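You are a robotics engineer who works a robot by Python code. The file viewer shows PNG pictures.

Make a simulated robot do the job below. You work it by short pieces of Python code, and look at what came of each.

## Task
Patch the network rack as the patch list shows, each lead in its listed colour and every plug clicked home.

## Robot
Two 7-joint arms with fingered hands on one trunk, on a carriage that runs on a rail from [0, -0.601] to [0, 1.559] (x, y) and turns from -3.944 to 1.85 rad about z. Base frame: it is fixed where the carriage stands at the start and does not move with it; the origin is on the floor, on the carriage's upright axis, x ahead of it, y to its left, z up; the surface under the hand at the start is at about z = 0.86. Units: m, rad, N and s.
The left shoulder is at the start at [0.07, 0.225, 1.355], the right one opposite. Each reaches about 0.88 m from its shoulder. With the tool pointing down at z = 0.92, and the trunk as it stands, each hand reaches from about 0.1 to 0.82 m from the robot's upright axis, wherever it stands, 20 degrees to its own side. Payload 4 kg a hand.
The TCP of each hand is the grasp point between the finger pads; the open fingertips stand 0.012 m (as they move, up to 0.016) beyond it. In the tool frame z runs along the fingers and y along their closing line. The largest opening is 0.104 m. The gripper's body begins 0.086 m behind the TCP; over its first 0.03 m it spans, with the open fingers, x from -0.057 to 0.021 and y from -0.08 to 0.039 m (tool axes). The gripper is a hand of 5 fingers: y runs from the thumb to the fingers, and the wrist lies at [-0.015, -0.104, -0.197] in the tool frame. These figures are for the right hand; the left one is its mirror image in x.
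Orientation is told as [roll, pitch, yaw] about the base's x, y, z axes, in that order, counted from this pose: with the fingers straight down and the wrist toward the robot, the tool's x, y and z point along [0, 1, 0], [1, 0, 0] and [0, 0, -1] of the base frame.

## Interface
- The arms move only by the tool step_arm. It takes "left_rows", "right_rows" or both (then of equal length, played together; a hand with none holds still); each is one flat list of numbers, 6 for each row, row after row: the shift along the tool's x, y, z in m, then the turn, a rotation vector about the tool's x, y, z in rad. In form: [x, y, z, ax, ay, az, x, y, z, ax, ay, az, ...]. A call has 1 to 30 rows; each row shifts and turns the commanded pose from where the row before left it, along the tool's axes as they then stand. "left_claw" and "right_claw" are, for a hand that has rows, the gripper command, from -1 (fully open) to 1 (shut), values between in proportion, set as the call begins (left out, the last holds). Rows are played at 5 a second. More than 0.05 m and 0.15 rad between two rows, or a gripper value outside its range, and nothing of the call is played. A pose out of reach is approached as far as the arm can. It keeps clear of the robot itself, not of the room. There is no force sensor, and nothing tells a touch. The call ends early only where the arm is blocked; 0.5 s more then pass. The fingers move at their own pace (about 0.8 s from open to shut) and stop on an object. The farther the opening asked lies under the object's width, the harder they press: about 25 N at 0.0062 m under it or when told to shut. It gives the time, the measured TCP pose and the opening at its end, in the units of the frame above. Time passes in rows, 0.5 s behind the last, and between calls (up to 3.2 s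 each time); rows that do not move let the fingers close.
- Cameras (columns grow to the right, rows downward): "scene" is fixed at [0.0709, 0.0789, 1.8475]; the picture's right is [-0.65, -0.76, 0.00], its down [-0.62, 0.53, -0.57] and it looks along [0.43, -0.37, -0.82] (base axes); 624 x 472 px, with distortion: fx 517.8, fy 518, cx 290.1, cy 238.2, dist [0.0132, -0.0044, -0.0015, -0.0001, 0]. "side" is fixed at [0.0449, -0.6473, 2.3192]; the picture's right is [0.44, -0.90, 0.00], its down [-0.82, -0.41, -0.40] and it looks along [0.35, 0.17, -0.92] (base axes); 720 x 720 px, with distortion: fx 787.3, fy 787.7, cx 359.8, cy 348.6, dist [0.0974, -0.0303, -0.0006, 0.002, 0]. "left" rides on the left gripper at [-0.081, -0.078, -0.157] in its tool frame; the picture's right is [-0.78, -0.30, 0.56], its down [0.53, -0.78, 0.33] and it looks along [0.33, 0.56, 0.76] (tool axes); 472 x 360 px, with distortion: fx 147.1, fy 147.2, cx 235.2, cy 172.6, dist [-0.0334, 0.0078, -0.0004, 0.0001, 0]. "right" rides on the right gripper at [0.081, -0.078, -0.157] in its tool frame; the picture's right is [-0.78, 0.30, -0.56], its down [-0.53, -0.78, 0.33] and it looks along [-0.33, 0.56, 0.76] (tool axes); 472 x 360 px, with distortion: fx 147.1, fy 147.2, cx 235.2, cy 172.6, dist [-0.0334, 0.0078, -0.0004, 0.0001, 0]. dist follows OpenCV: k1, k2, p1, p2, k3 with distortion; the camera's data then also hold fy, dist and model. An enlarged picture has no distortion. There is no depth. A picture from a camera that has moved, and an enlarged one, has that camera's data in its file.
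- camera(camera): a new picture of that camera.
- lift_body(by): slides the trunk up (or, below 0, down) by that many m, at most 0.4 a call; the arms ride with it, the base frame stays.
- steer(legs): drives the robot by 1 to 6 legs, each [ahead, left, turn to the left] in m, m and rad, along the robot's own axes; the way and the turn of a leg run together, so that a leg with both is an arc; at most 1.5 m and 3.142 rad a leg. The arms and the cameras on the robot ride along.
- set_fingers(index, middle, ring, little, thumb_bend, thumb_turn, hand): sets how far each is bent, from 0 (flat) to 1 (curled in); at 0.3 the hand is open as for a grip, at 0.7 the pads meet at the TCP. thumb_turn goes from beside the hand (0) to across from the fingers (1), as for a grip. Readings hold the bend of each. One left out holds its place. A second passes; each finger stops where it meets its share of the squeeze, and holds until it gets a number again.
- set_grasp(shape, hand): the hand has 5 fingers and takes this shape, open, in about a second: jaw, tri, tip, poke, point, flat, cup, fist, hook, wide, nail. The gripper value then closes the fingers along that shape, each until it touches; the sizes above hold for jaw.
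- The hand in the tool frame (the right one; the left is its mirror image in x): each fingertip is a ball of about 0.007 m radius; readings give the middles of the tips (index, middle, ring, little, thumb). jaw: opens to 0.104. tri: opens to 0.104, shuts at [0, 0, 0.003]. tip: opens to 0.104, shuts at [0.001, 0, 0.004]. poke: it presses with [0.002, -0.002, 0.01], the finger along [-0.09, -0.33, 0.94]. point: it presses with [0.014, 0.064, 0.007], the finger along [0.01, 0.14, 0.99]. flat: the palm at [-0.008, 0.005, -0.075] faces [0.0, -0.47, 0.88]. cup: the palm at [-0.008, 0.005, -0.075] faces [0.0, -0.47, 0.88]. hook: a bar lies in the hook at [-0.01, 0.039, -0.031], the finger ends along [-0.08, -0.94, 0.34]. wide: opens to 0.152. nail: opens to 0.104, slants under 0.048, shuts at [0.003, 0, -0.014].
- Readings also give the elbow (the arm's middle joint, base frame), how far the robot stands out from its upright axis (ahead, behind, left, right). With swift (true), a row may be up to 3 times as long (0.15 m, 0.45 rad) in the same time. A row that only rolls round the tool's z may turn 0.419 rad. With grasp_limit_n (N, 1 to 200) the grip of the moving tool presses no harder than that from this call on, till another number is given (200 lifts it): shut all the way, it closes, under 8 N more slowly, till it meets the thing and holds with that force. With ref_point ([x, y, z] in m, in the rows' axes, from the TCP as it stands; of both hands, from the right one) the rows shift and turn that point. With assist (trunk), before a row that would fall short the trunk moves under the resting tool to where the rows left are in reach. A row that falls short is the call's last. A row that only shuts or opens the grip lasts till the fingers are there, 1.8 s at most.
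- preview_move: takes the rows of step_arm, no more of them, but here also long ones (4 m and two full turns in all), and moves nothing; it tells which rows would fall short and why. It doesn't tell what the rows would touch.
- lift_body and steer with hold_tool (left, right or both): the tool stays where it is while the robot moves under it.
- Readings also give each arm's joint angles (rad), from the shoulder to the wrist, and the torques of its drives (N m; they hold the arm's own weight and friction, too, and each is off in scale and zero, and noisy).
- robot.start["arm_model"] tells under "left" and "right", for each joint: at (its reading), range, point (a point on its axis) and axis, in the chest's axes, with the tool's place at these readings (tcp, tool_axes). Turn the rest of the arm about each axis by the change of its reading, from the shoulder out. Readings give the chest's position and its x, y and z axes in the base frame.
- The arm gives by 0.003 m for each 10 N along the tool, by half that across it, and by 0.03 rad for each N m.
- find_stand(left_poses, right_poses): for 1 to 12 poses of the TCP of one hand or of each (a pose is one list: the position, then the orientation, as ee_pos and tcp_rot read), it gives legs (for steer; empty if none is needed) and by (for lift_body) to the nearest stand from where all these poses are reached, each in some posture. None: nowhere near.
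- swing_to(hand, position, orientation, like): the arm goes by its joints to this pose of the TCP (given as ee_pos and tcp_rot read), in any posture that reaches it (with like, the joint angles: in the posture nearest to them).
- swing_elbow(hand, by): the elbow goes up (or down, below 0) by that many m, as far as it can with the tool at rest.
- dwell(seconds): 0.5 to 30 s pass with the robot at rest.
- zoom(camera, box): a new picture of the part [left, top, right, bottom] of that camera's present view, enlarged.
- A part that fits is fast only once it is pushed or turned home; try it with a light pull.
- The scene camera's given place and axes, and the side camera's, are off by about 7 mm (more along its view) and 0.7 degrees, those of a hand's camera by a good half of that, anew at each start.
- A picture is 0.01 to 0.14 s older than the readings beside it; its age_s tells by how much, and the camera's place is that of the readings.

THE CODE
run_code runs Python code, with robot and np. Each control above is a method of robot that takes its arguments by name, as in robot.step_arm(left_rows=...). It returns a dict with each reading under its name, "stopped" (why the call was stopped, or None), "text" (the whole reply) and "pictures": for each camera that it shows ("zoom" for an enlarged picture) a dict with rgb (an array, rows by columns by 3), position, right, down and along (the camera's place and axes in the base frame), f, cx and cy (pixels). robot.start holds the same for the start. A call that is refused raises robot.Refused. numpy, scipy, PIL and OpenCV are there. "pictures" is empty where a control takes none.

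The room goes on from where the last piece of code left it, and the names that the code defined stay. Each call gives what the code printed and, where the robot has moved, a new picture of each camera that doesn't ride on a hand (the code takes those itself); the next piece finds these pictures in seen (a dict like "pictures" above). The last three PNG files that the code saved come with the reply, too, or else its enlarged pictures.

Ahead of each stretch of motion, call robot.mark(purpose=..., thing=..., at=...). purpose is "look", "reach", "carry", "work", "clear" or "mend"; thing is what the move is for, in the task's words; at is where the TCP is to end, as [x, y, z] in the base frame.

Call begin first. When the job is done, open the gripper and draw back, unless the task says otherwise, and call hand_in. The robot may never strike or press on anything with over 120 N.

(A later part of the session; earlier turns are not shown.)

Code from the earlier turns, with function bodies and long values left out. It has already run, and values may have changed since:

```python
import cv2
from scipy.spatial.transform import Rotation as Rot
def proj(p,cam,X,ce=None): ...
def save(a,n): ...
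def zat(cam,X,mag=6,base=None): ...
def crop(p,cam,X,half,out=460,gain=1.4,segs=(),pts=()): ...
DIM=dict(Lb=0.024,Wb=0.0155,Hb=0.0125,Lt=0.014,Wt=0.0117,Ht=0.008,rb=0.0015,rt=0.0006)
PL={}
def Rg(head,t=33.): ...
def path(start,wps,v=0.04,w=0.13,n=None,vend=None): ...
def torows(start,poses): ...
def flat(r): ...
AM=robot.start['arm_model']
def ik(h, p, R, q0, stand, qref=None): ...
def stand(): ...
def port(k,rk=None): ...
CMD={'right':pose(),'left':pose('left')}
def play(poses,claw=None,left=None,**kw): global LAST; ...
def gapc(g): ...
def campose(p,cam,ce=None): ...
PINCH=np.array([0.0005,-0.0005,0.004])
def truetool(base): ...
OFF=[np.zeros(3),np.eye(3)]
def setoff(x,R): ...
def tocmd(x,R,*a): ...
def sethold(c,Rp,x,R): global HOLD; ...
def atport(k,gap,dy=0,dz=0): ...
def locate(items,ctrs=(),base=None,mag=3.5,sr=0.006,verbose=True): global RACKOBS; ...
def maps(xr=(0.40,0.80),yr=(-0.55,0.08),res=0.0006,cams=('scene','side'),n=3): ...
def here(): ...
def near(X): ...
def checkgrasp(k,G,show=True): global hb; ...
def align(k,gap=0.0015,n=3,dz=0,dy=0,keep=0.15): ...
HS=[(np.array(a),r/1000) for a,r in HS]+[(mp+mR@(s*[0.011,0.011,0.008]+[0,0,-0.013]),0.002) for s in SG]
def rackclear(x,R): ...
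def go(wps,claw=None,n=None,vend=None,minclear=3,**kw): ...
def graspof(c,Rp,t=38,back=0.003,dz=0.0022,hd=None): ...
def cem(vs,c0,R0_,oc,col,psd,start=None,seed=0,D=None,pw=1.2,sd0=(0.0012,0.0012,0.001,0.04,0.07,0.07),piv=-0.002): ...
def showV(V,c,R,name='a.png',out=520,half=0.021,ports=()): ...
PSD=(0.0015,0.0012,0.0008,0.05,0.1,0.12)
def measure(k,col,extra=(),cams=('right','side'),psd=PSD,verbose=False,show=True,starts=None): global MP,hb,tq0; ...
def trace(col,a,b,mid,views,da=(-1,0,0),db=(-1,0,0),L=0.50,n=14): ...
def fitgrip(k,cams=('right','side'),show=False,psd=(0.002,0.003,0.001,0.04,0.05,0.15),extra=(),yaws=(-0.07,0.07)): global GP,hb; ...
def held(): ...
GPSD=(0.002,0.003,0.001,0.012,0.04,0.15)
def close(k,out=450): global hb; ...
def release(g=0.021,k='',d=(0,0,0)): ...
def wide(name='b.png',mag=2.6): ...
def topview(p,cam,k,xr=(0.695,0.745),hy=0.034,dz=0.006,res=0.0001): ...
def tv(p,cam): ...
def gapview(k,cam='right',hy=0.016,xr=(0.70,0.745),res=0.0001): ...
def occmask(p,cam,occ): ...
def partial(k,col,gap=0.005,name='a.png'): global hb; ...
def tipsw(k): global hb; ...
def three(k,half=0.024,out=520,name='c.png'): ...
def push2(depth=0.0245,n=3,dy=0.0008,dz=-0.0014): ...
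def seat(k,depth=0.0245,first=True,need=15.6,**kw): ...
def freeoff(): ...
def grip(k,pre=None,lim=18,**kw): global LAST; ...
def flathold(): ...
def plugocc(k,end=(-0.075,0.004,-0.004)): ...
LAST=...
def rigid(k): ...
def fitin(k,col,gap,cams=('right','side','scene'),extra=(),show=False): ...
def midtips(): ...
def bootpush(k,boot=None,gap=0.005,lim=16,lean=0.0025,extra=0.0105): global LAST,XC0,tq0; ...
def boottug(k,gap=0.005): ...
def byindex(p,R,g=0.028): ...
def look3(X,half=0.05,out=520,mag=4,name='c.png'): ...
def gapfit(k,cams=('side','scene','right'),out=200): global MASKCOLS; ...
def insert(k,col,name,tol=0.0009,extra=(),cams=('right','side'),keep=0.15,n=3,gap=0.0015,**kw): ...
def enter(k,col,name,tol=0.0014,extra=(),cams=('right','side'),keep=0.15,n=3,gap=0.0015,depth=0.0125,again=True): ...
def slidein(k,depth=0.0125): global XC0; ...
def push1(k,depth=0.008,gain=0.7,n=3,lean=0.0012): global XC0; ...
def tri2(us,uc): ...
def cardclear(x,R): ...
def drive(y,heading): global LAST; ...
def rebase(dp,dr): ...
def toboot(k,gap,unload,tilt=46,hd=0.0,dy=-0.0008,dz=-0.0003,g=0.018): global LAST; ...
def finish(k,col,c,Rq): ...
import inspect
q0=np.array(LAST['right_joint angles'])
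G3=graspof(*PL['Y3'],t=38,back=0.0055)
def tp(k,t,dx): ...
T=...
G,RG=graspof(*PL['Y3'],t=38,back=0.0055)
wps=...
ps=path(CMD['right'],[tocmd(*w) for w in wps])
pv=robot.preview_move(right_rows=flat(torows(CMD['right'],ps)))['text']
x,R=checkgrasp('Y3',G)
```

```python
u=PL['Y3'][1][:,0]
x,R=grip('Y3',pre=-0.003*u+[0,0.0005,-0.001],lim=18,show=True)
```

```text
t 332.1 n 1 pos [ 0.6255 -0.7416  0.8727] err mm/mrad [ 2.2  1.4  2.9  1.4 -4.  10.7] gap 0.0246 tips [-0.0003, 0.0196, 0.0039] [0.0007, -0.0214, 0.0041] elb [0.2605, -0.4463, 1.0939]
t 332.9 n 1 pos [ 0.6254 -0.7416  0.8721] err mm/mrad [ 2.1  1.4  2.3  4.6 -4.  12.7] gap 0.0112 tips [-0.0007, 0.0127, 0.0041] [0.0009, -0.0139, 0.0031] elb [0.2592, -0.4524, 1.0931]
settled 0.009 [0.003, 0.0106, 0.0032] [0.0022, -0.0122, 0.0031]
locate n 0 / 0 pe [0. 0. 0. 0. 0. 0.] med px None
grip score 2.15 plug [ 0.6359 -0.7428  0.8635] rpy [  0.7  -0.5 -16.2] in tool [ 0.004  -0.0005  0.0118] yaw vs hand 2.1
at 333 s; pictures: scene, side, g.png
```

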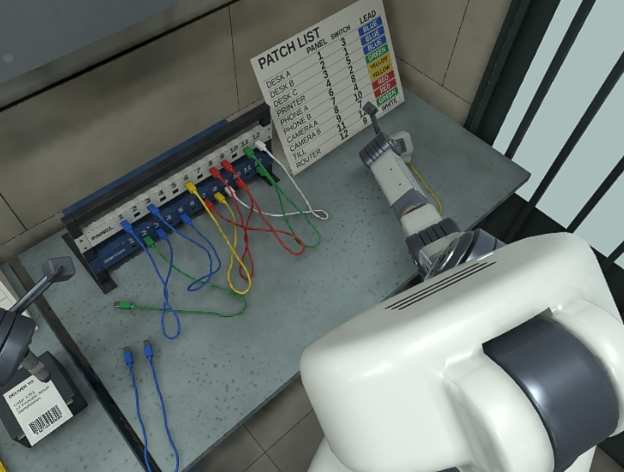

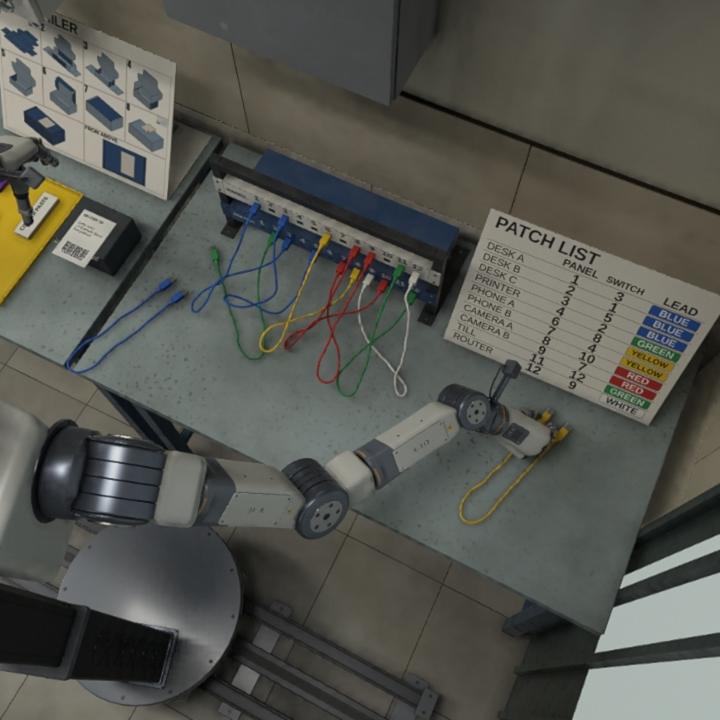

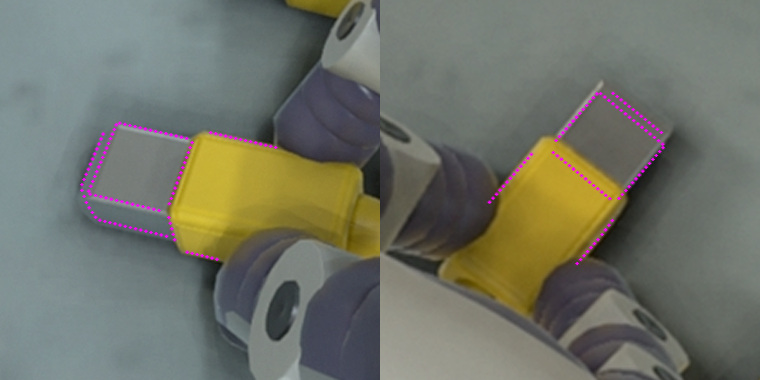

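```python
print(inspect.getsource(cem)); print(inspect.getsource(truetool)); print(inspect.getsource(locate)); print(GPSD,PSD,PINCH)
x,R=fitgrip('Y3',cams=('right',),psd=(0.004,0.004,0.004,0.02,0.02,0.15),show=True)
T=np.array(LAST['right_fingertips']); m=x+R@(T[0]+T[4])/2; print('tips in plug frame',GP['Rp'].T@(m-GP['c']),m,T[[0,4]])
```

```text
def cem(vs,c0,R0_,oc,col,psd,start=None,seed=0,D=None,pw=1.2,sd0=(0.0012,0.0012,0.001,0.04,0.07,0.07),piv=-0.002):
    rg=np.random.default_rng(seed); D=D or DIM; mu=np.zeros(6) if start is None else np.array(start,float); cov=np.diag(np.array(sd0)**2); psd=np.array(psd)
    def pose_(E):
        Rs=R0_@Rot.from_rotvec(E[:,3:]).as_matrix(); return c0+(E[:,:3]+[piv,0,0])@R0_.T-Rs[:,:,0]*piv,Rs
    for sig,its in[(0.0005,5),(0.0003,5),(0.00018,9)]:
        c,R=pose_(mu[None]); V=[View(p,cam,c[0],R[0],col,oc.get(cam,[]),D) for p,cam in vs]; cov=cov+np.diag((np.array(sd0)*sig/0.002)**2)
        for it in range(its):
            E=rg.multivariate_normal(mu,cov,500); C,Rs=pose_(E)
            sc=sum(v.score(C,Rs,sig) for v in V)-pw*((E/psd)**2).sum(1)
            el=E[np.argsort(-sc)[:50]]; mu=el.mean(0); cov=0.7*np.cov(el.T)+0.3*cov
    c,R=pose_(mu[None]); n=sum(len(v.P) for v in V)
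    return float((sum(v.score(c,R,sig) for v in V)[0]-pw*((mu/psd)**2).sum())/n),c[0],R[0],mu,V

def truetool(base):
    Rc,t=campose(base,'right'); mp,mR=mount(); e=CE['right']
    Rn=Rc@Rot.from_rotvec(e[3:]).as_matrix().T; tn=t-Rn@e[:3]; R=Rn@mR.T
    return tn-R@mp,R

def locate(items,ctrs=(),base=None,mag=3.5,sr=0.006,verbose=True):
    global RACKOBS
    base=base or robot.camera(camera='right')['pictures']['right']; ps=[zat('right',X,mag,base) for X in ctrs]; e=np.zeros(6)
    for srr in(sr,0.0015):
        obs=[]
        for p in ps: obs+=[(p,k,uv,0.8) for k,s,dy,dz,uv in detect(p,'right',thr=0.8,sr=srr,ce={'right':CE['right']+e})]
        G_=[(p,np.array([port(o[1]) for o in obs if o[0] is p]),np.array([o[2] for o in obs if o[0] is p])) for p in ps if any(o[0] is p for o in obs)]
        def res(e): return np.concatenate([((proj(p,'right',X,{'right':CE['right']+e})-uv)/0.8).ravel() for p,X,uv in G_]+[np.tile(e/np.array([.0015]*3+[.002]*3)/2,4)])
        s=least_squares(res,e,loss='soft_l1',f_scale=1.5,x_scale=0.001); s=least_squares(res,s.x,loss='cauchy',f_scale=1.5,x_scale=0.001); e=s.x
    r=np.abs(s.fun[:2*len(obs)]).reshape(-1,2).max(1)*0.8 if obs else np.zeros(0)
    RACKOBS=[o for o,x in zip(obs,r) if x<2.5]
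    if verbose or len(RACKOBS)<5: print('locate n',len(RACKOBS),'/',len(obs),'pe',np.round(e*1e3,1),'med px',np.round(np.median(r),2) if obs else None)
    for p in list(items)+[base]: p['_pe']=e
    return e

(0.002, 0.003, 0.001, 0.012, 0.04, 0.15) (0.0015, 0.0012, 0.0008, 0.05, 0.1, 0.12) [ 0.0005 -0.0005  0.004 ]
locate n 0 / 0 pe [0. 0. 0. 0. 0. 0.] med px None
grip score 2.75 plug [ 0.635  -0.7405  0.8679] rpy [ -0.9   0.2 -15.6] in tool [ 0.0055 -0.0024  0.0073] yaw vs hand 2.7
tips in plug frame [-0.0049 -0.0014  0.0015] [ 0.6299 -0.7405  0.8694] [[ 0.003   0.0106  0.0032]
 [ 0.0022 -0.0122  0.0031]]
at 333 s; pictures: g.png
```

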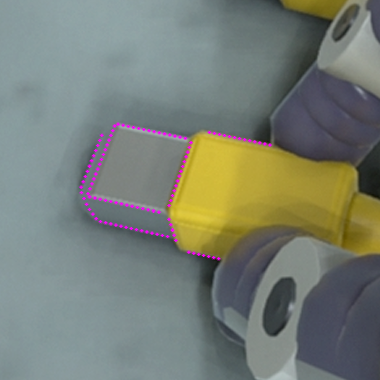

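```python
def cropt(p,x,R,half=0.022,out=600):
    X=x+R@np.array([0.002,0,0.004]); Rc,t=campose(p,'right'); return crop(p,'right',X,half*p['f']/((X-t)@Rc[:,2]),out)
a=cropt(MP['vs'][0][0],MP['x'],MP['R']); b=cropt(GP['vs'][0][0],GP['x'],GP['R'])
print('G4 in tool',MP['R'].T@(MP['c']-MP['x']))
q=zat('side',GP['c']); Rc,t=campose(q,'side'); X=np.array([0.630,-0.7415,0.868])
c3=crop(q,'side',X,0.022*q['f']/((X-t)@Rc[:,2]),600)
save(np.hstack([a,b,c3]),'a.png')
```

```text
G4 in tool [ 0.0043 -0.0002  0.0091]
at 333 s; pictures: a.png
```

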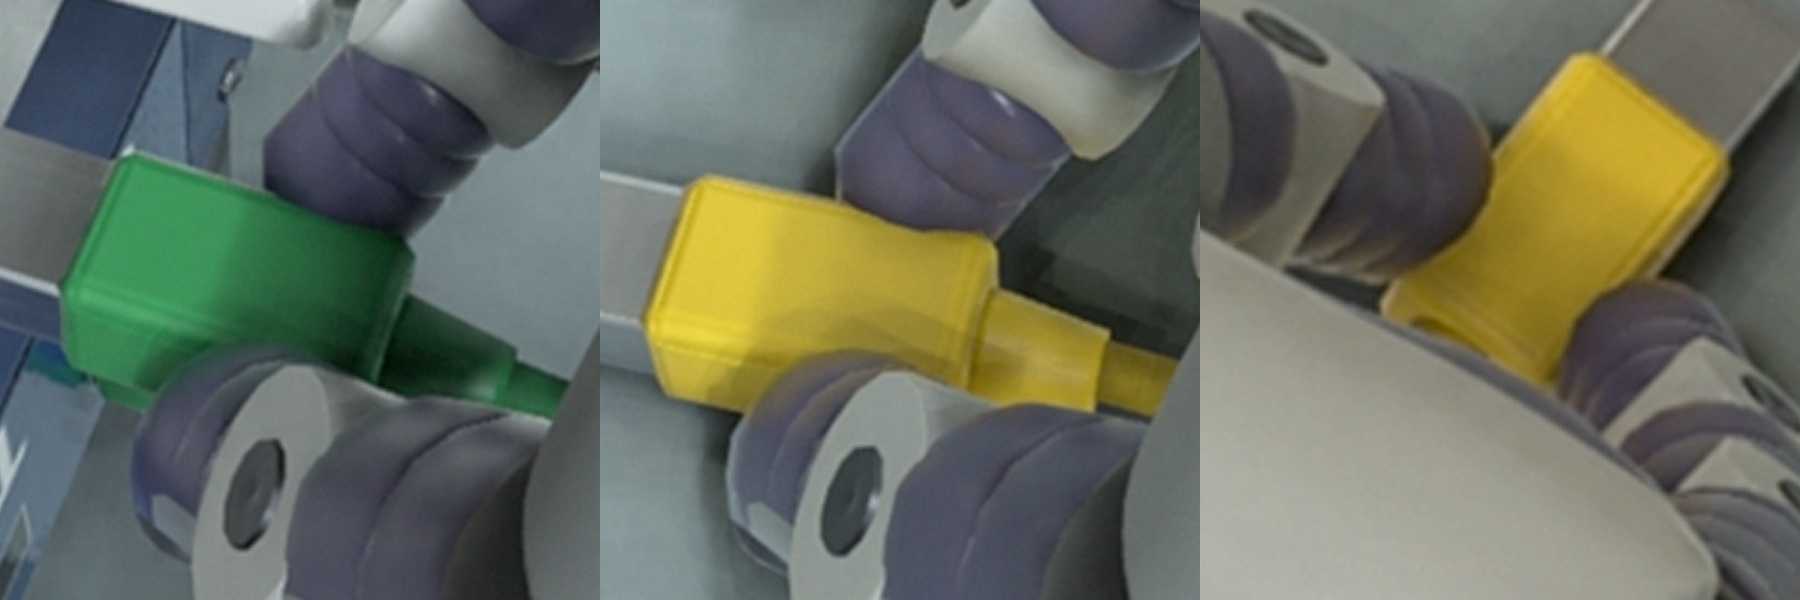

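```python
GP['c']=GP['x']+GP['R']@np.array([0.0046,-0.0008,0.0098]); flathold()
maps((0.38,0.78),(-0.55,0.10),0.0006)
```

```text
at 333 s; pictures: m_scene.png, m_side.png
```

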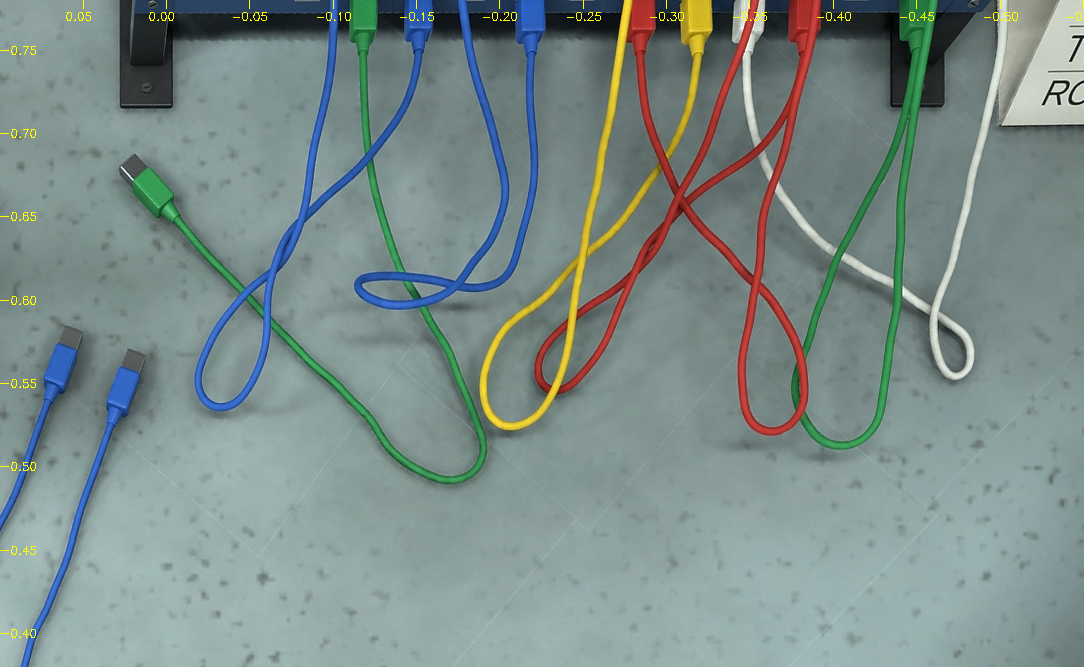

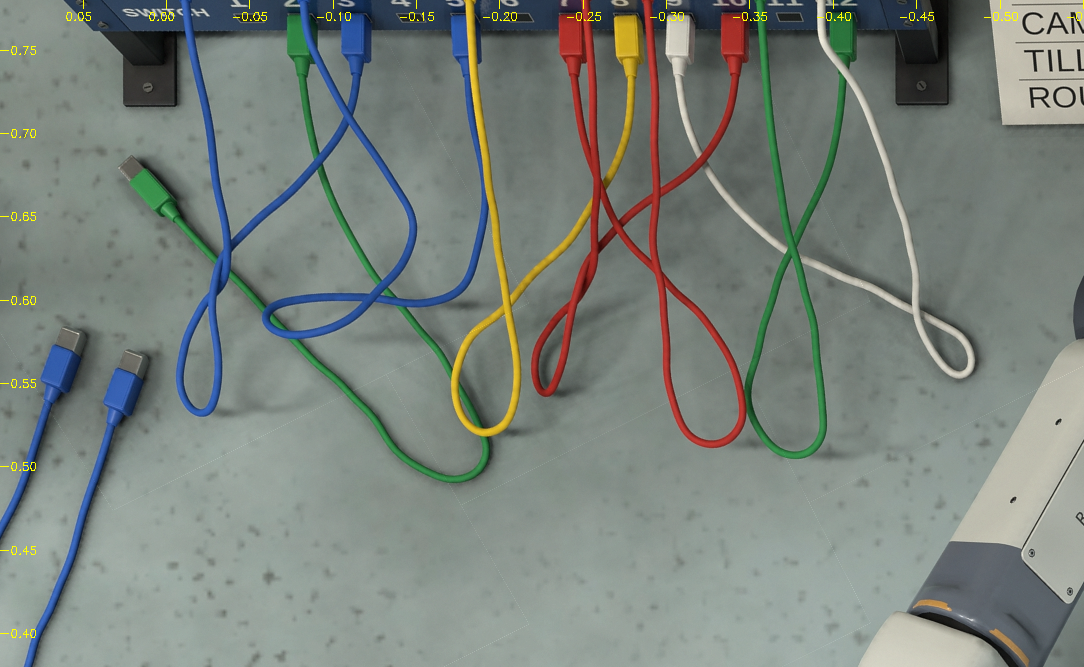

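```python
def tri2(sc_px,sd_px,xr=(0.38,0.78),yr=(-0.55,0.10),res=0.0006,z=0.866):
    # pixels in the two ortho maps -> 3D point
    P=[];D=[]
    for cam,px in(('scene',sc_px),('side',sd_px)):
        X=np.array([xr[1]-px[1]*res,yr[1]-px[0]*res,z]); t=campose(seen[cam],cam)[1]; d=(X-t)/np.linalg.norm(X-t); P.append(X); D.append(d)
    A=sum(np.eye(3)-np.outer(d,d) for d in D); b=sum((np.eye(3)-np.outer(d,d))@p for d,p in zip(D,P)); X=np.linalg.solve(A,b)
    return X,np.linalg.norm(np.cross(X-P[0],D[0]))
for n,a,b in[('blueB apex',(358,287),(266,320)),('blueB bend P',(505,190),(413,225)),('blueB S bend',(510,275),(460,292)),('yellow apex',(510,427),(485,433)),('red1 apex',(558,390),(546,393)),('red2 apex',(772,432),(710,443)),('green apex',(838,446),(795,455)),('white',(955,376),(960,376)),('blueC',(222,407),(202,413))]:
    X,e=tri2(a,b); print(n,np.round(X,3),round(e*1e3,1))
```

```text
blueB apex [ 0.554 -0.097  0.961] 1.5
blueB bend P [ 0.61  -0.178  0.956] 1.6
blueB S bend [ 0.586 -0.192  0.916] 0.7
yellow apex [ 0.512 -0.199  0.891] 0.0
red1 apex [ 0.54  -0.231  0.878] 0.0
red2 apex [ 0.496 -0.338  0.922] 0.6
green apex [ 0.495 -0.384  0.905] 0.1
white [ 0.556 -0.475  0.862] 0.3
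blueC [ 0.525 -0.031  0.889] 0.2
at 333 s; pictures: none, as the robot has not moved
```

```python
vw=[(zat(cam,np.array([0.62,-0.16,0.93]),2.2 if cam=='scene' else 3.2),cam) for cam in('scene','side')]
def end(k): return port(k)+[-0.036,0,-0.001]
CB={}
CB['blueB']=trace('B',end('P3'),end('S5'),[(0.645,-0.160,0.985),(0.61,-0.178,0.958),(0.57,-0.155,0.945),(0.552,-0.12,0.945),(0.554,-0.097,0.961),(0.56,-0.125,0.96),(0.575,-0.165,0.93),(0.59,-0.193,0.916),(0.64,-0.2,0.918)],vw,n=18)
CB['yelA']=trace('Y',end('P6'),end('S8'),[(0.62,-0.228,0.985),(0.55,-0.225,0.94),(0.512,-0.199,0.891),(0.55,-0.186,0.875),(0.60,-0.23,0.885),(0.65,-0.28,0.91)],vw,n=16)
CB['blueC']=trace('B',end('P1'),end('S3'),[(0.64,-0.07,0.985),(0.58,-0.055,0.935),(0.525,-0.031,0.889),(0.56,-0.025,0.88),(0.61,-0.06,0.895),(0.66,-0.12,0.915)],vw,n=16)
ims=[]
for p,cam in vw:
    im=np.clip(p['rgb']*1.3,0,255).astype(np.uint8).copy()
    for k,C in CB.items():
        for u,v in proj(p,cam,C): cv2.circle(im,(int(u),int(v)),1,(255,0,255),-1)
    ims.append(cv2.resize(im,(int(im.shape[1]*700/im.shape[0]),700)))
save(np.hstack(ims),'a.png')
for k,C in CB.items(): print(k,'L',np.linalg.norm(np.diff(C,axis=0),axis=1).sum()); print(np.round(C[::6],3).tolist())
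print([(np.round(q,3).tolist(),r) for q,r in HS])
```

```text
blueB L 0.49278206242001904
[[0.702, -0.137, 1.013], [0.688, -0.151, 0.98], [0.657, -0.154, 0.982], [0.632, -0.169, 0.97], [0.604, -0.177, 0.954], [0.574, -0.162, 0.957], [0.55, -0.141, 0.966], [0.543, -0.109, 0.969], [0.563, -0.099, 0.955], [0.574, -0.13, 0.939], [0.577, -0.16, 0.924], [0.588, -0.188, 0.912], [0.617, -0.201, 0.911], [0.647, -0.205, 0.916], [0.678, -0.201, 0.923]]
yelA L 0.4811826719201997
[[0.703, -0.23, 1.013], [0.672, -0.227, 1.002], [0.644, -0.226, 0.986], [0.617, -0.226, 0.966], [0.59, -0.224, 0.947], [0.562, -0.224, 0.929], [0.533, -0.222, 0.912], [0.512, -0.206, 0.898], [0.525, -0.184, 0.891], [0.555, -0.187, 0.898], [0.578, -0.209, 0.905], [0.598, -0.234, 0.911], [0.622, -0.257, 0.914], [0.649, -0.277, 0.919], [0.677, -0.29, 0.925]]
blueC L 0.5074984958031495
[[0.702, -0.075, 1.013], [0.67, -0.077, 0.999], [0.642, -0.074, 0.979], [0.616, -0.071, 0.956], [0.593, -0.061, 0.936], [0.564, -0.052, 0.924], [0.535, -0.048, 0.911], [0.527, -0.033, 0.885], [0.548, -0.026, 0.862], [0.58, -0.031, 0.873], [0.584, -0.044, 0.906], [0.598, -0.062, 0.931], [0.623, -0.086, 0.936], [0.647, -0.111, 0.933], [0.676, -0.129, 0.931]]
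[([0.001, 0.018, 0.004], 0.007), ([0.001, 0.027, -0.009], 0.009), ([0.002, 0.038, -0.028], 0.011), ([0.004, 0.033, -0.05], 0.011), ([0.005, 0.028, -0.072], 0.013), ([0.006, 0.0, -0.085], 0.015), ([0.003, -0.03, -0.1], 0.019), ([0.003, -0.04, -0.07], 0.02), ([0.0, -0.019, 0.003], 0.007), ([0.0, -0.028, -0.017], 0.011), ([0.0, -0.033, -0.04], 0.012), ([-0.015, -0.07, -0.15], 0.04), ([-0.015, -0.104, -0.197], 0.055), ([0.102, -0.084, -0.171], 0.002), ([0.097, -0.075, -0.158], 0.002), ([0.091, -0.101, -0.163], 0.002), ([0.085, -0.093, -0.151], 0.002), ([0.085, -0.078, -0.183], 0.002), ([0.08, -0.069, -0.171], 0.002), ([0.074, -0.095, -0.175], 0.002), ([0.068, -0.086, -0.163], 0.002)]
at 333 s; pictures: a.png
```

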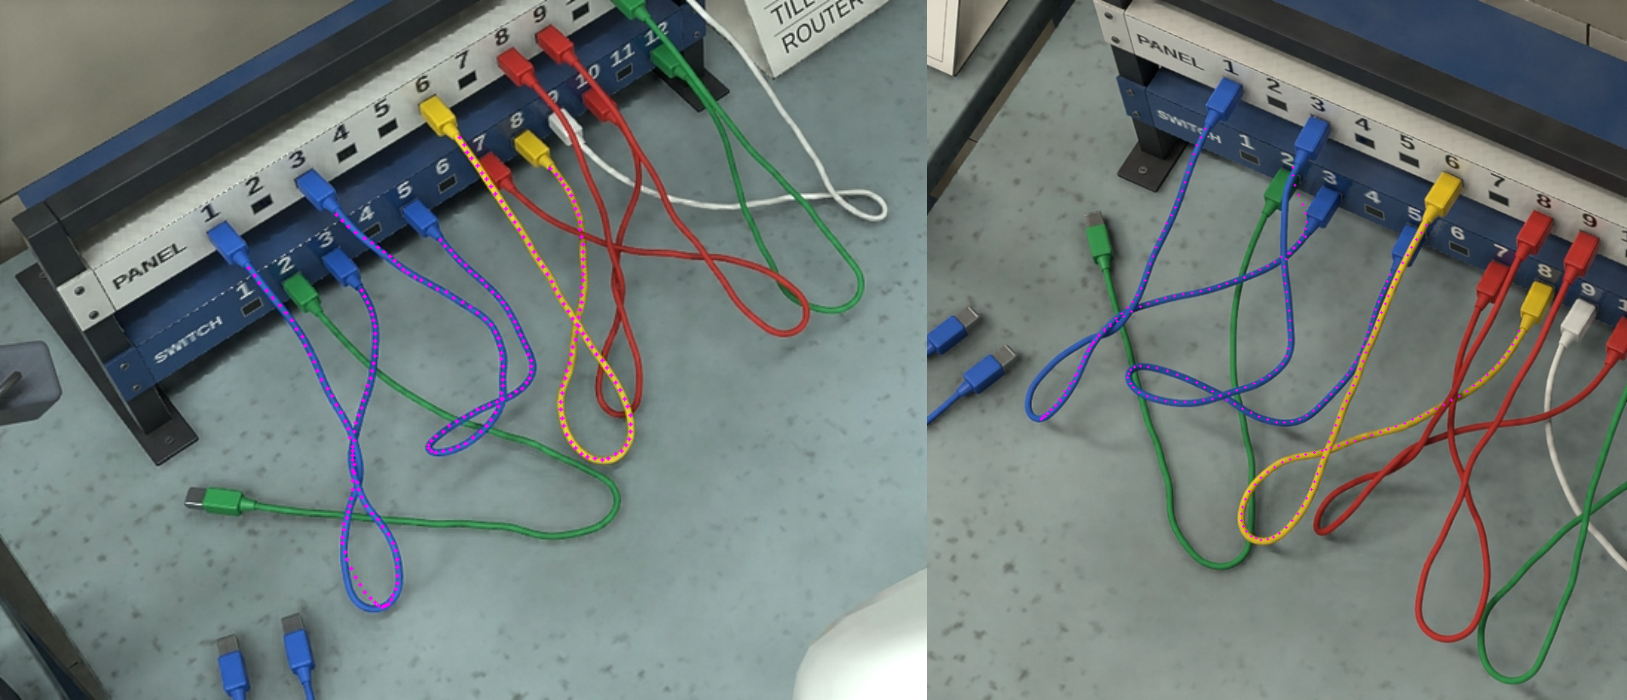

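```python
q0=np.array([0.2,0.25,0.3,1.55,-0.55,-1.3,2.0])
T={'drag':(np.array([0.45,-0.20,0.99]),Rg(0.15,38)),'S4':tp('S4',38,-0.02),'S4b':tp('S4',48,-0.033),'P7':tp('P7',38,-0.02),'P7b':tp('P7',48,-0.033),
 'Y4a':(np.array([0.43,-0.40,0.87]),Rg(np.radians(-80),38)),'Y4b':(np.array([0.45,-0.30,0.87]),Rg(np.radians(-100),38)),'Y4c':(np.array([0.45,-0.48,0.87]),Rg(np.radians(-100),38)),
 'G1':(np.array([0.66,-0.005,0.87]),Rg(0.5,38)),'B1':(np.array([0.555,0.064,0.87]),Rg(-0.35,38)),'B2':(np.array([0.542,0.028,0.87]),Rg(-0.35,38)),'B2x':(np.array([0.55,0.05,0.87]),Rg(0.2,38)),'S1':tp('S1',38,-0.02),'S1b':tp('S1',48,-0.033),'P2':tp('P2',38,-0.02)}
print(list(T))
for st in [(0.2,0.3),(0.25,0.3),(0.3,0.3),(0.35,0.3),(0.25,0.4),(0.3,0.4),(0.2,0.5),(0.3,0.5)]:
    out=[]
    for k,(p,R) in T.items():
        q,e,m,el=ik('right',p,R,q0,st+(1.356,)); out.append('%s %.2f/%.2f%s'%(k,m,q[1],'!' if e>0.002 else ''))
    print(st,' '.join(out))
```

```text
['drag', 'S4', 'S4b', 'P7', 'P7b', 'Y4a', 'Y4b', 'Y4c', 'G1', 'B1', 'B2', 'B2x', 'S1', 'S1b', 'P2']
(0.2, 0.3) drag 0.20/0.16 S4 0.74/0.34 S4b 0.69/0.29 P7 0.76/0.45 P7b 0.81/0.40 Y4a 0.51/0.11 Y4b 0.19/0.05 Y4c 0.00/0.80! G1 0.78/0.38 B1 0.16/-0.25 B2 0.23/-0.17 B2x 0.56/0.16 S1 0.65/0.25 S1b 0.62/0.22 P2 0.56/0.24
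(0.25, 0.3) drag 0.28/0.15 S4 0.79/0.39 S4b 0.72/0.32 P7 0.84/0.52 P7b 0.85/0.45 Y4a 0.57/0.25 Y4b 0.20/0.19 Y4c 0.00/0.87! G1 0.82/0.42 B1 0.27/-0.13 B2 0.35/-0.05 B2x 0.62/0.21 S1 0.70/0.30 S1b 0.66/0.26 P2 0.62/0.30
(0.3, 0.3) drag 0.38/0.16 S4 0.84/0.44 S4b 0.76/0.36 P7 0.92/0.59 P7b 0.91/0.51 Y4a 0.52/0.42 Y4b 0.17/0.35 Y4c 0.00/0.93! G1 0.86/0.45 B1 0.39/-0.01 B2 0.43/0.03 B2x 0.66/0.26 S1 0.75/0.35 S1b 0.70/0.29 P2 0.68/0.37
(0.35, 0.3) drag 0.51/0.19 S4 0.90/0.50 S4b 0.81/0.41 P7 1.02/0.68 P7b 0.99/0.59 Y4a 0.39/0.65 Y4b 0.06/0.59 Y4c 0.00/0.98! G1 0.89/0.49 B1 0.45/0.04 B2 0.48/0.07 B2x 0.67/0.28 S1 0.80/0.40 S1b 0.73/0.33 P2 0.75/0.44
(0.25, 0.4) drag 0.28/0.06 S4 0.79/0.39 S4b 0.71/0.31 P7 0.85/0.51 P7b 0.83/0.43 Y4a 0.62/0.31 Y4b 0.25/0.26 Y4c 0.00/0.93! G1 0.81/0.41 B1 0.29/-0.11 B2 0.36/-0.04 B2x 0.61/0.21 S1 0.70/0.30 S1b 0.66/0.26 P2 0.64/0.30
(0.3, 0.4) drag 0.39/0.07 S4 0.84/0.43 S4b 0.75/0.34 P7 0.93/0.58 P7b 0.90/0.49 Y4a 0.56/0.48 Y4b 0.23/0.41 Y4c 0.04/1.00! G1 0.83/0.43 B1 0.40/-0.00 B2 0.43/0.03 B2x 0.63/0.23 S1 0.75/0.35 S1b 0.69/0.28 P2 0.70/0.36
(0.2, 0.5) drag 0.19/-0.03 S4 0.73/0.33 S4b 0.66/0.26 P7 0.79/0.42 P7b 0.75/0.35 Y4a 0.64/0.24 Y4b 0.29/0.19 Y4c 0.01/0.89! G1 0.76/0.36 B1 0.19/-0.21 B2 0.25/-0.16 B2x 0.56/0.16 S1 0.65/0.25 S1b 0.62/0.22 P2 0.60/0.23
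(0.3, 0.5) drag 0.40/-0.00 S4 0.81/0.41 S4b 0.72/0.32 P7 0.94/0.57 P7b 0.88/0.47 Y4a 0.58/0.54 Y4b 0.27/0.48 Y4c 0.06/1.05! G1 0.78/0.38 B1 0.40/-0.00 B2 0.42/0.02 B2x 0.59/0.20 S1 0.73/0.33 S1b 0.66/0.26 P2 0.72/0.35
at 333 s; pictures: none, as the robot has not moved
```

```python
freeoff()
x,R=here(); tg=atport('S4',0.009)
print(tg[0],np.degrees(Rot.from_matrix(tg[1]@Rg(0,38).T).as_rotvec()))
Rt=tg[1]
wA=[(x+[-0.008,0.006,0.03],R,0.02),(np.array([0.555,-0.645,0.965]),Rg(-0.1,38),0.035),(np.array([0.475,-0.50,0.985]),Rg(0.15,38),0.035),(np.array([0.46,-0.34,0.99]),Rg(0.25,38),0.035),(np.array([0.495,-0.215,1.005]),Rg(0.2,38),0.035),(np.array([0.58,-0.19,1.02]),Rg(0.05,38),0.03),(np.array([0.635,-0.192,1.005]),Rt,0.02)]
ps=path(CMD['right'],[tocmd(*w) for w in wA]); print(len(ps),min(cardclear(*p) for p in ps),min(rackclear(*p) for p in ps))
wB=[(np.array([0.665,-0.188,0.968]),Rt,0.015),(np.array([0.685,-0.176,0.944]),Rt,0.012),tg+(0.008,)]
pb=path(ps[-1],[tocmd(*w) for w in wB]); print(len(pb),[rackclear(*p) for p in pb])
print(robot.preview_move(right_rows=flat(torows(CMD['right'],(ps+pb)[1::2])))['text'])
def cabclear(x,R,keys=None):
    W=x+np.array([q for q,r in HS[:13]]+[(-0.03,0.01,-0.05),(-0.045,0.005,-0.06),(-0.015,0.02,-0.04)])@R.T; rr=np.array([r for q,r in HS[:13]]+[0.014,0.014,0.014])
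    return {k:round(float((np.linalg.norm(W[:,None]-C[None],axis=2)-rr[:,None]).min()*1e3-2.2)) for k,C in CB.items()}
for p in ps[-7:]+pb: print(np.round(p[0],3),cabclear(*p))
```

```text
[ 0.6947 -0.1686  0.9337] [ 0.1836  1.5834 -2.5846]
26 75.3 (94.4, 8)
9 [(87.7, 8), (80.1, 8), (71.0, 8), (62.1, 8), (55.3, 8), (48.8, 8), (43.1, 8), (38.6, 8), (34.8, 8)]
every row is in reach
right fingertips at the last pose, as now bent (base frame): [[0.692, -0.183, 0.937], [0.652, -0.168, 0.973], [0.634, -0.163, 0.97], [0.621, -0.161, 0.969], [0.692, -0.16, 0.937]]
[ 0.513 -0.205  1.01 ] {'blueB': 64, 'yelA': 80, 'blueC': 154}
[ 0.541 -0.197  1.016] {'blueB': 51, 'yelA': 71, 'blueC': 133}
[ 0.57  -0.192  1.02 ] {'blueB': 51, 'yelA': 59, 'blueC': 117}
[ 0.592 -0.192  1.019] {'blueB': 51, 'yelA': 47, 'blueC': 107}
[ 0.611 -0.192  1.014] {'blueB': 36, 'yelA': 32, 'blueC': 96}
[ 0.628 -0.193  1.008] {'blueB': 23, 'yelA': 19, 'blueC': 86}
[ 0.634 -0.194  1.005] {'blueB': 20, 'yelA': 14, 'blueC': 82}
[ 0.641 -0.193  0.996] {'blueB': 12, 'yelA': 7, 'blueC': 74}
[ 0.65  -0.192  0.986] {'blueB': 7, 'yelA': -1, 'blueC': 63}
[ 0.659 -0.191  0.975] {'blueB': -4, 'yelA': -1, 'blueC': 52}
[ 0.667 -0.189  0.965] {'blueB': -6, 'yelA': -11, 'blueC': 43}
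[ 0.673 -0.185  0.957] {'blueB': -6, 'yelA': -1, 'blueC': 34}
[ 0.68  -0.181  0.949] {'blueB': -7, 'yelA': 1, 'blueC': 25}
[ 0.685 -0.177  0.943] {'blueB': -10, 'yelA': 7, 'blueC': 17}
[ 0.69  -0.173  0.938] {'blueB': -15, 'yelA': 13, 'blueC': 11}
[ 0.694 -0.17   0.934] {'blueB': -9, 'yelA': 15, 'blueC': 7}
at 333 s; pictures: scene, side
```

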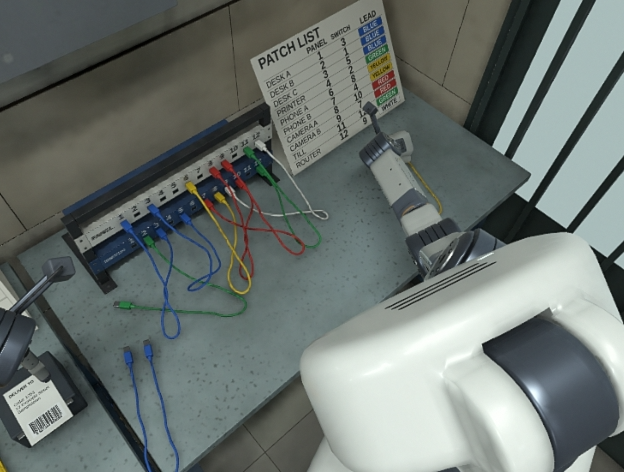

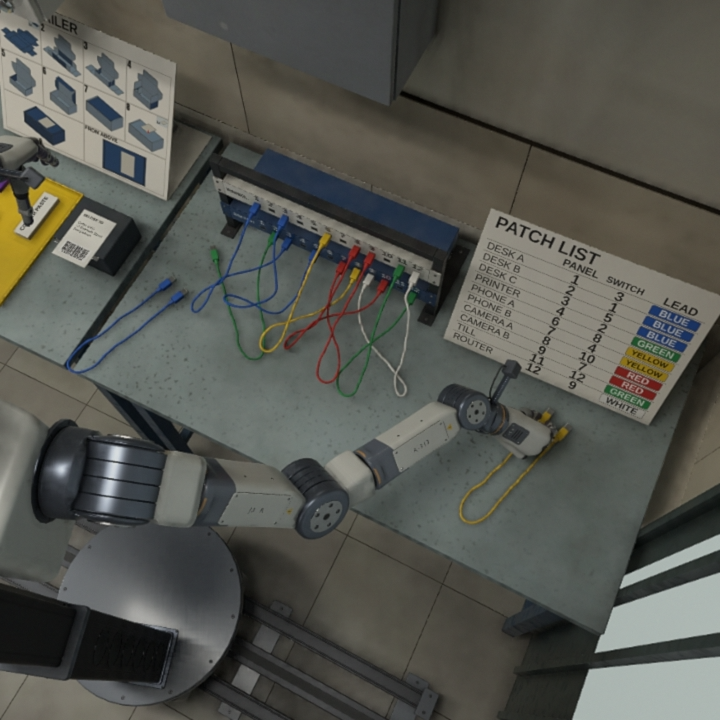

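```python
robot.mark(purpose='carry',thing='yellow lead plug to switch port 4',at=tg[0].tolist())
play(ps)
hb=robot.camera(camera='right')['pictures']['right']; locate([],near(port('P5')),hb); x,R=truetool(hb); setoff(x,R); wide()
```

```text
t 339.1 n 26 pos [ 0.6326 -0.1928  1.005 ] err mm/mrad [-1.6  0.7  0.   3.5 -0.6  9.9] gap 0.0082 tips [0.0016, 0.0124, 0.0037] [0.0022, -0.0122, 0.0031] elb [0.2488, -0.2304, 1.037]
locate n 72 / 72 pe [ 0.4  0.2  0.1  0.6  0.5 -0.4] med px 0.12
true-cmd mm [-2.2  0.4 -0.7] mrad [ 6.2 -0.1  9.1]
at 339 s; pictures: scene, side, b.png
```

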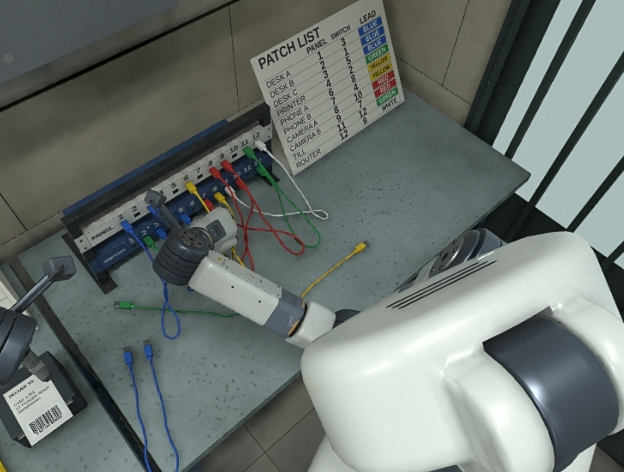

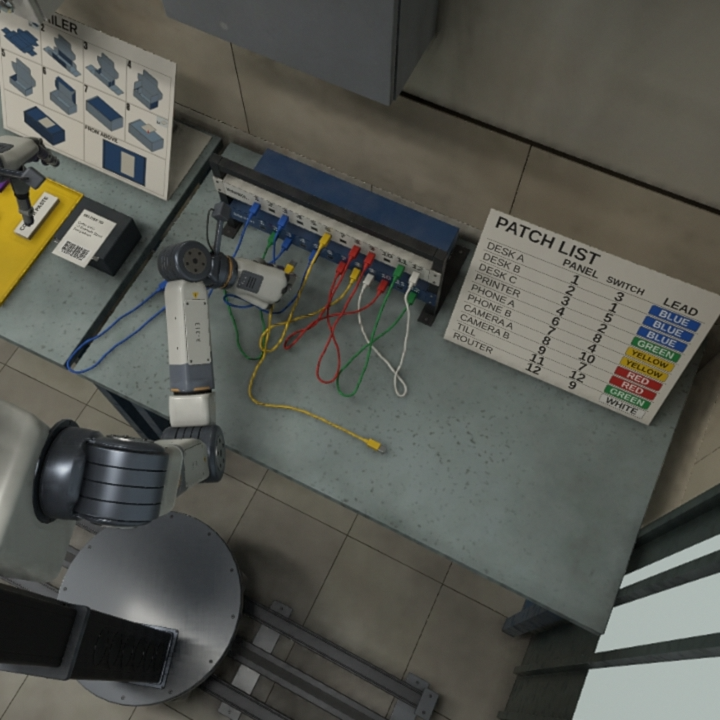

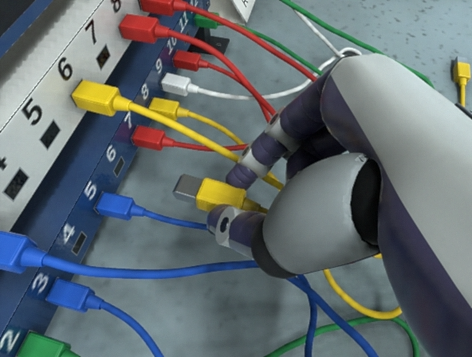

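```python
MASKCOLS='B'
e=measure('S4','Y',cams=('right','side'),psd=(0.002,0.002,0.002,0.06,0.12,0.12))
print('in tool',MP['R'].T@(MP['c']-MP['x']),MP['sc'])
```

```text
locate n 61 / 61 pe [ 0.4  0.2  0.1  0.5  0.4 -0.6] med px 0.12
true-cmd mm [-2.2  0.4 -0.7] mrad [6.3 0.  9.3]
  score 2.912 nose [-72.13 -25.8   70.87] rpy [ 0.8 -1.6 -2.9] slip [-0.4 -0.1 -0.5] [ 0.4 -1.8 -3.2]
  score 2.912 nose [-72.13 -25.8   70.87] rpy [ 0.8 -1.6 -2.9] slip [-0.4 -0.1 -0.5] [ 0.5 -1.8 -3.2]
  score 2.912 nose [-72.13 -25.8   70.87] rpy [ 0.8 -1.6 -2.9] slip [-0.4 -0.  -0.5] [ 0.5 -1.8 -3.2]
  score 2.908 nose [-72.13 -25.8   70.87] rpy [ 0.8 -1.6 -3. ] slip [-0.4 -0.  -0.5] [ 0.4 -1.8 -3.2]
in tool [ 0.0041 -0.0006  0.0099] 2.911938948688404
at 339 s; pictures: a.png
```

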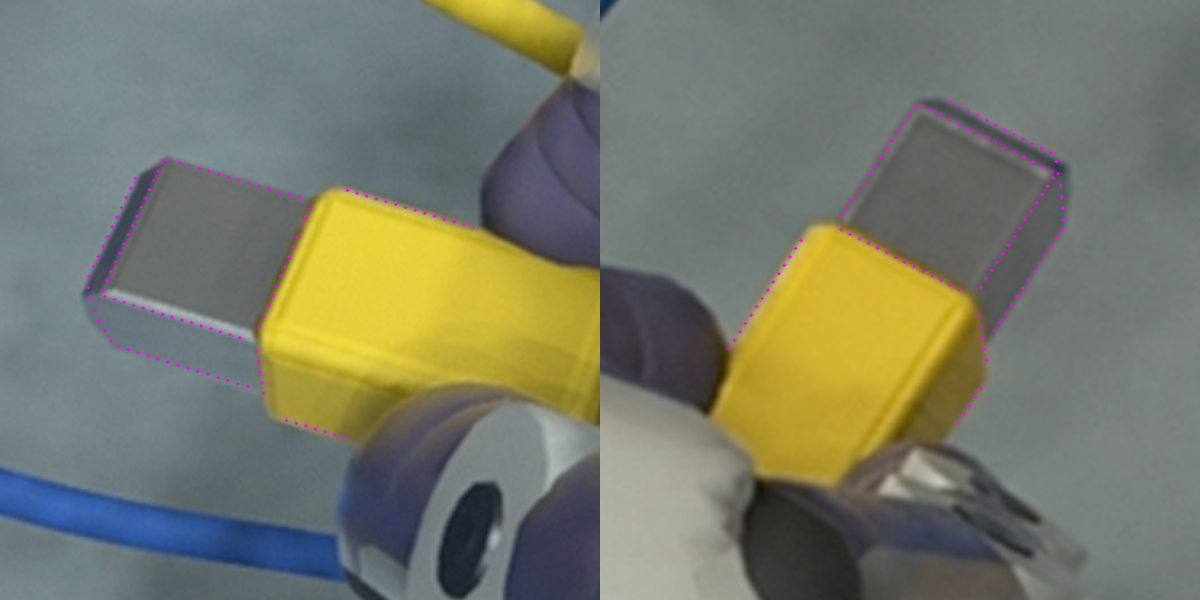

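```python
sethold(MP['c'],MP['Rp'],MP['x'],MP['R'])
tg=align('S4',gap=0.008,keep=0.15); Rt=tg[1]
print(tg[0],np.degrees(Rot.from_matrix(tg[1]@Rg(0,38).T).as_rotvec()))
OFF[0]=np.array([-0.001,0.0003,0.0005])
go([(np.array([0.662,-0.188,0.970]),Rt,0.015),(np.array([0.684,-0.176,0.944]),Rt,0.012),tg+(0.008,)],minclear=0)
e=measure('S4','Y',extra=plugocc('S3')+plugocc('S5'),show=False); showV(MP['V'],MP['c'],MP['Rp'],ports=['S4'],out=420); wide()
```

```text
[ 0.6962 -0.1686  0.9343] [-0.2276  3.1055  0.1869]
t 341.3 n 9 pos [ 0.6951 -0.168   0.9345] err mm/mrad [-2.1  0.9  0.7  7.2 -1.   6.7] gap 0.0084 tips [0.0016, 0.0124, 0.0037] [-0.0006, -0.0125, 0.0032] elb [0.2931, -0.2218, 1.0587]
locate n 33 / 33 pe [-1.2  0.6 -0.7 -0.1  0.4  0.1] med px 0.22
true-cmd mm [-2.   0.6 -0.5] mrad [7.1 0.2 5.9]
  score 2.863 nose [-9.82  2.35 -2.35] rpy [-0.6  1.7  3.8] slip [-0.8  0.1 -0.4] [-0.9  1.9  4.4]
  score 2.863 nose [-9.82  2.35 -2.34] rpy [-0.6  1.7  3.8] slip [-0.8  0.1 -0.4] [-0.8  1.9  4.4]
  score 2.863 nose [-9.82  2.35 -2.35] rpy [-0.6  1.7  3.8] slip [-0.8  0.1 -0.4] [-0.8  1.9  4.4]
  score 2.863 nose [-9.82  2.35 -2.35] rpy [-0.6  1.7  3.8] slip [-0.8  0.1 -0.4] [-0.8  1.9  4.4]
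at 341 s; pictures: scene, side, a.png, b.png
```

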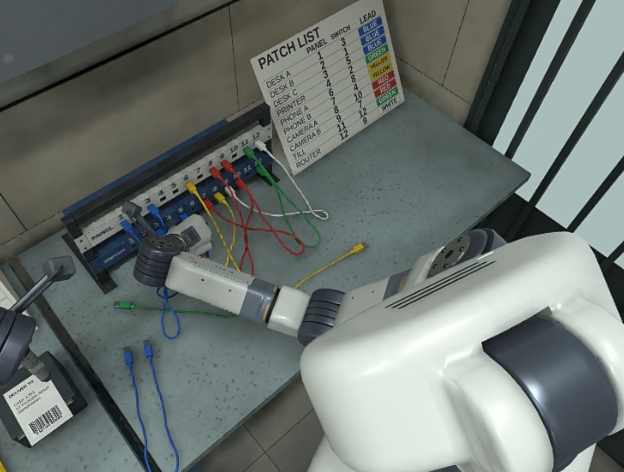

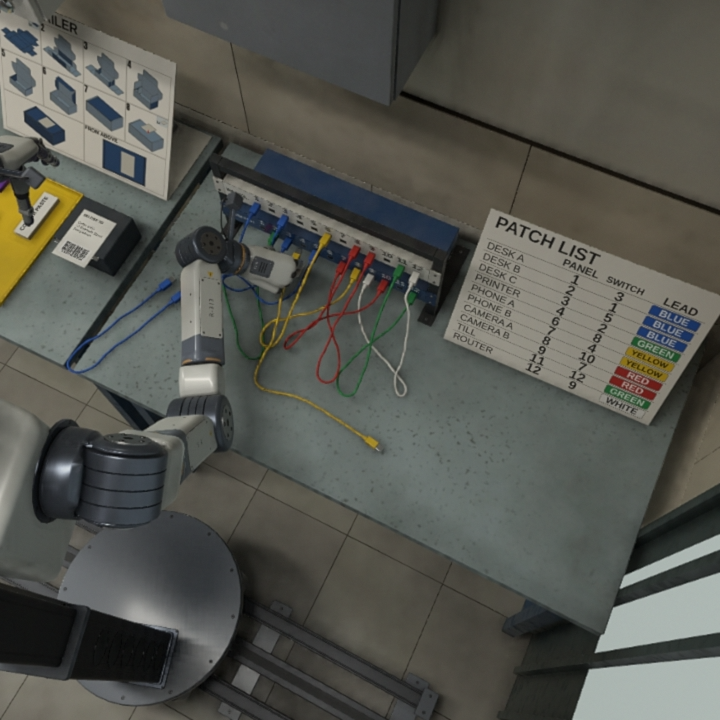

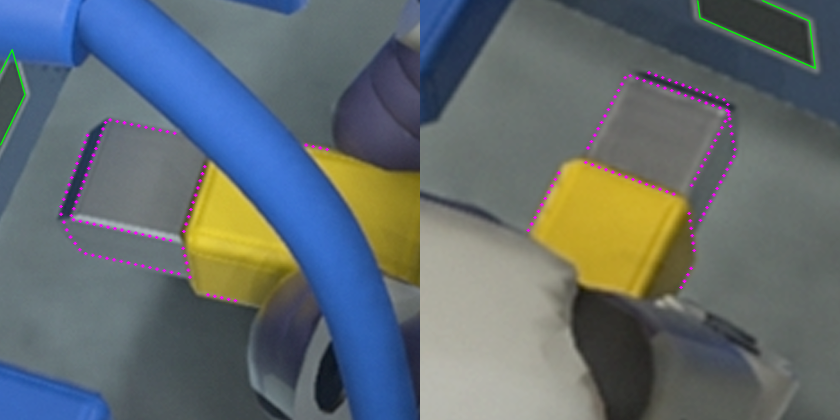

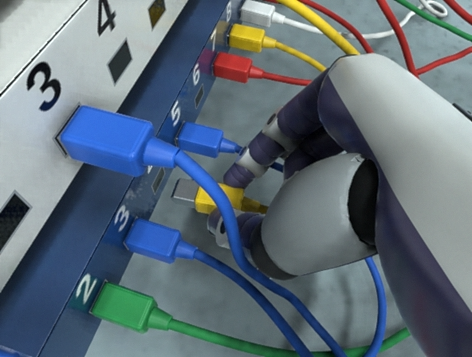

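```python
EX=plugocc('S3')+plugocc('S5')+plugocc('P3',end=(-0.05,0.012,-0.004))
enter('S4','Y','yellow',extra=EX,keep=0.3)
```

```text
t 342.9 n 3 pos [ 0.7031 -0.1682  0.9365] err mm/mrad [-2.2  1.5  1.1  4.1 -1.8 14. ] gap 0.0084 tips [0.0016, 0.0124, 0.0037] [-0.0017, -0.0125, 0.0025] elb [0.3031, -0.2155, 1.0653]
locate n 32 / 32 pe [-0.2 -0.5 -0.5  1.1 -0.2 -0.3] med px 0.22
true-cmd mm [-2.6  0.7  0.7] mrad [ 4.9  0.4 12.3]
  score 2.908 nose [-2.3   1.27  0.48] rpy [0.5 1.4 3.7] slip [-0.1 -0.1 -0.2] [0.8 0.9 2.2]
  score 2.907 nose [-2.31  1.27  0.48] rpy [0.5 1.5 3.7] slip [-0.1 -0.1 -0.2] [0.8 1.  2.2]
t 344.2 n 4 pos [ 0.7154 -0.1691  0.9355] err mm/mrad [-4.7  0.5  1.2  1.2  0.3  6. ] gap 0.0078 tips [0.0003, 0.0115, 0.004] [-0.0021, -0.0108, 0.0024] elb [0.3103, -0.2107, 1.0698]
entered [9.4 1.  0. ]
index-port [-21.9 -12.6   4. ] thumb-port [-23.8   9.8   3.9] mid [-22.9  -1.4   3.9] F [ 8.9  2.2 -0.3]
at 344 s; pictures: scene, side, a.png, c.png
```

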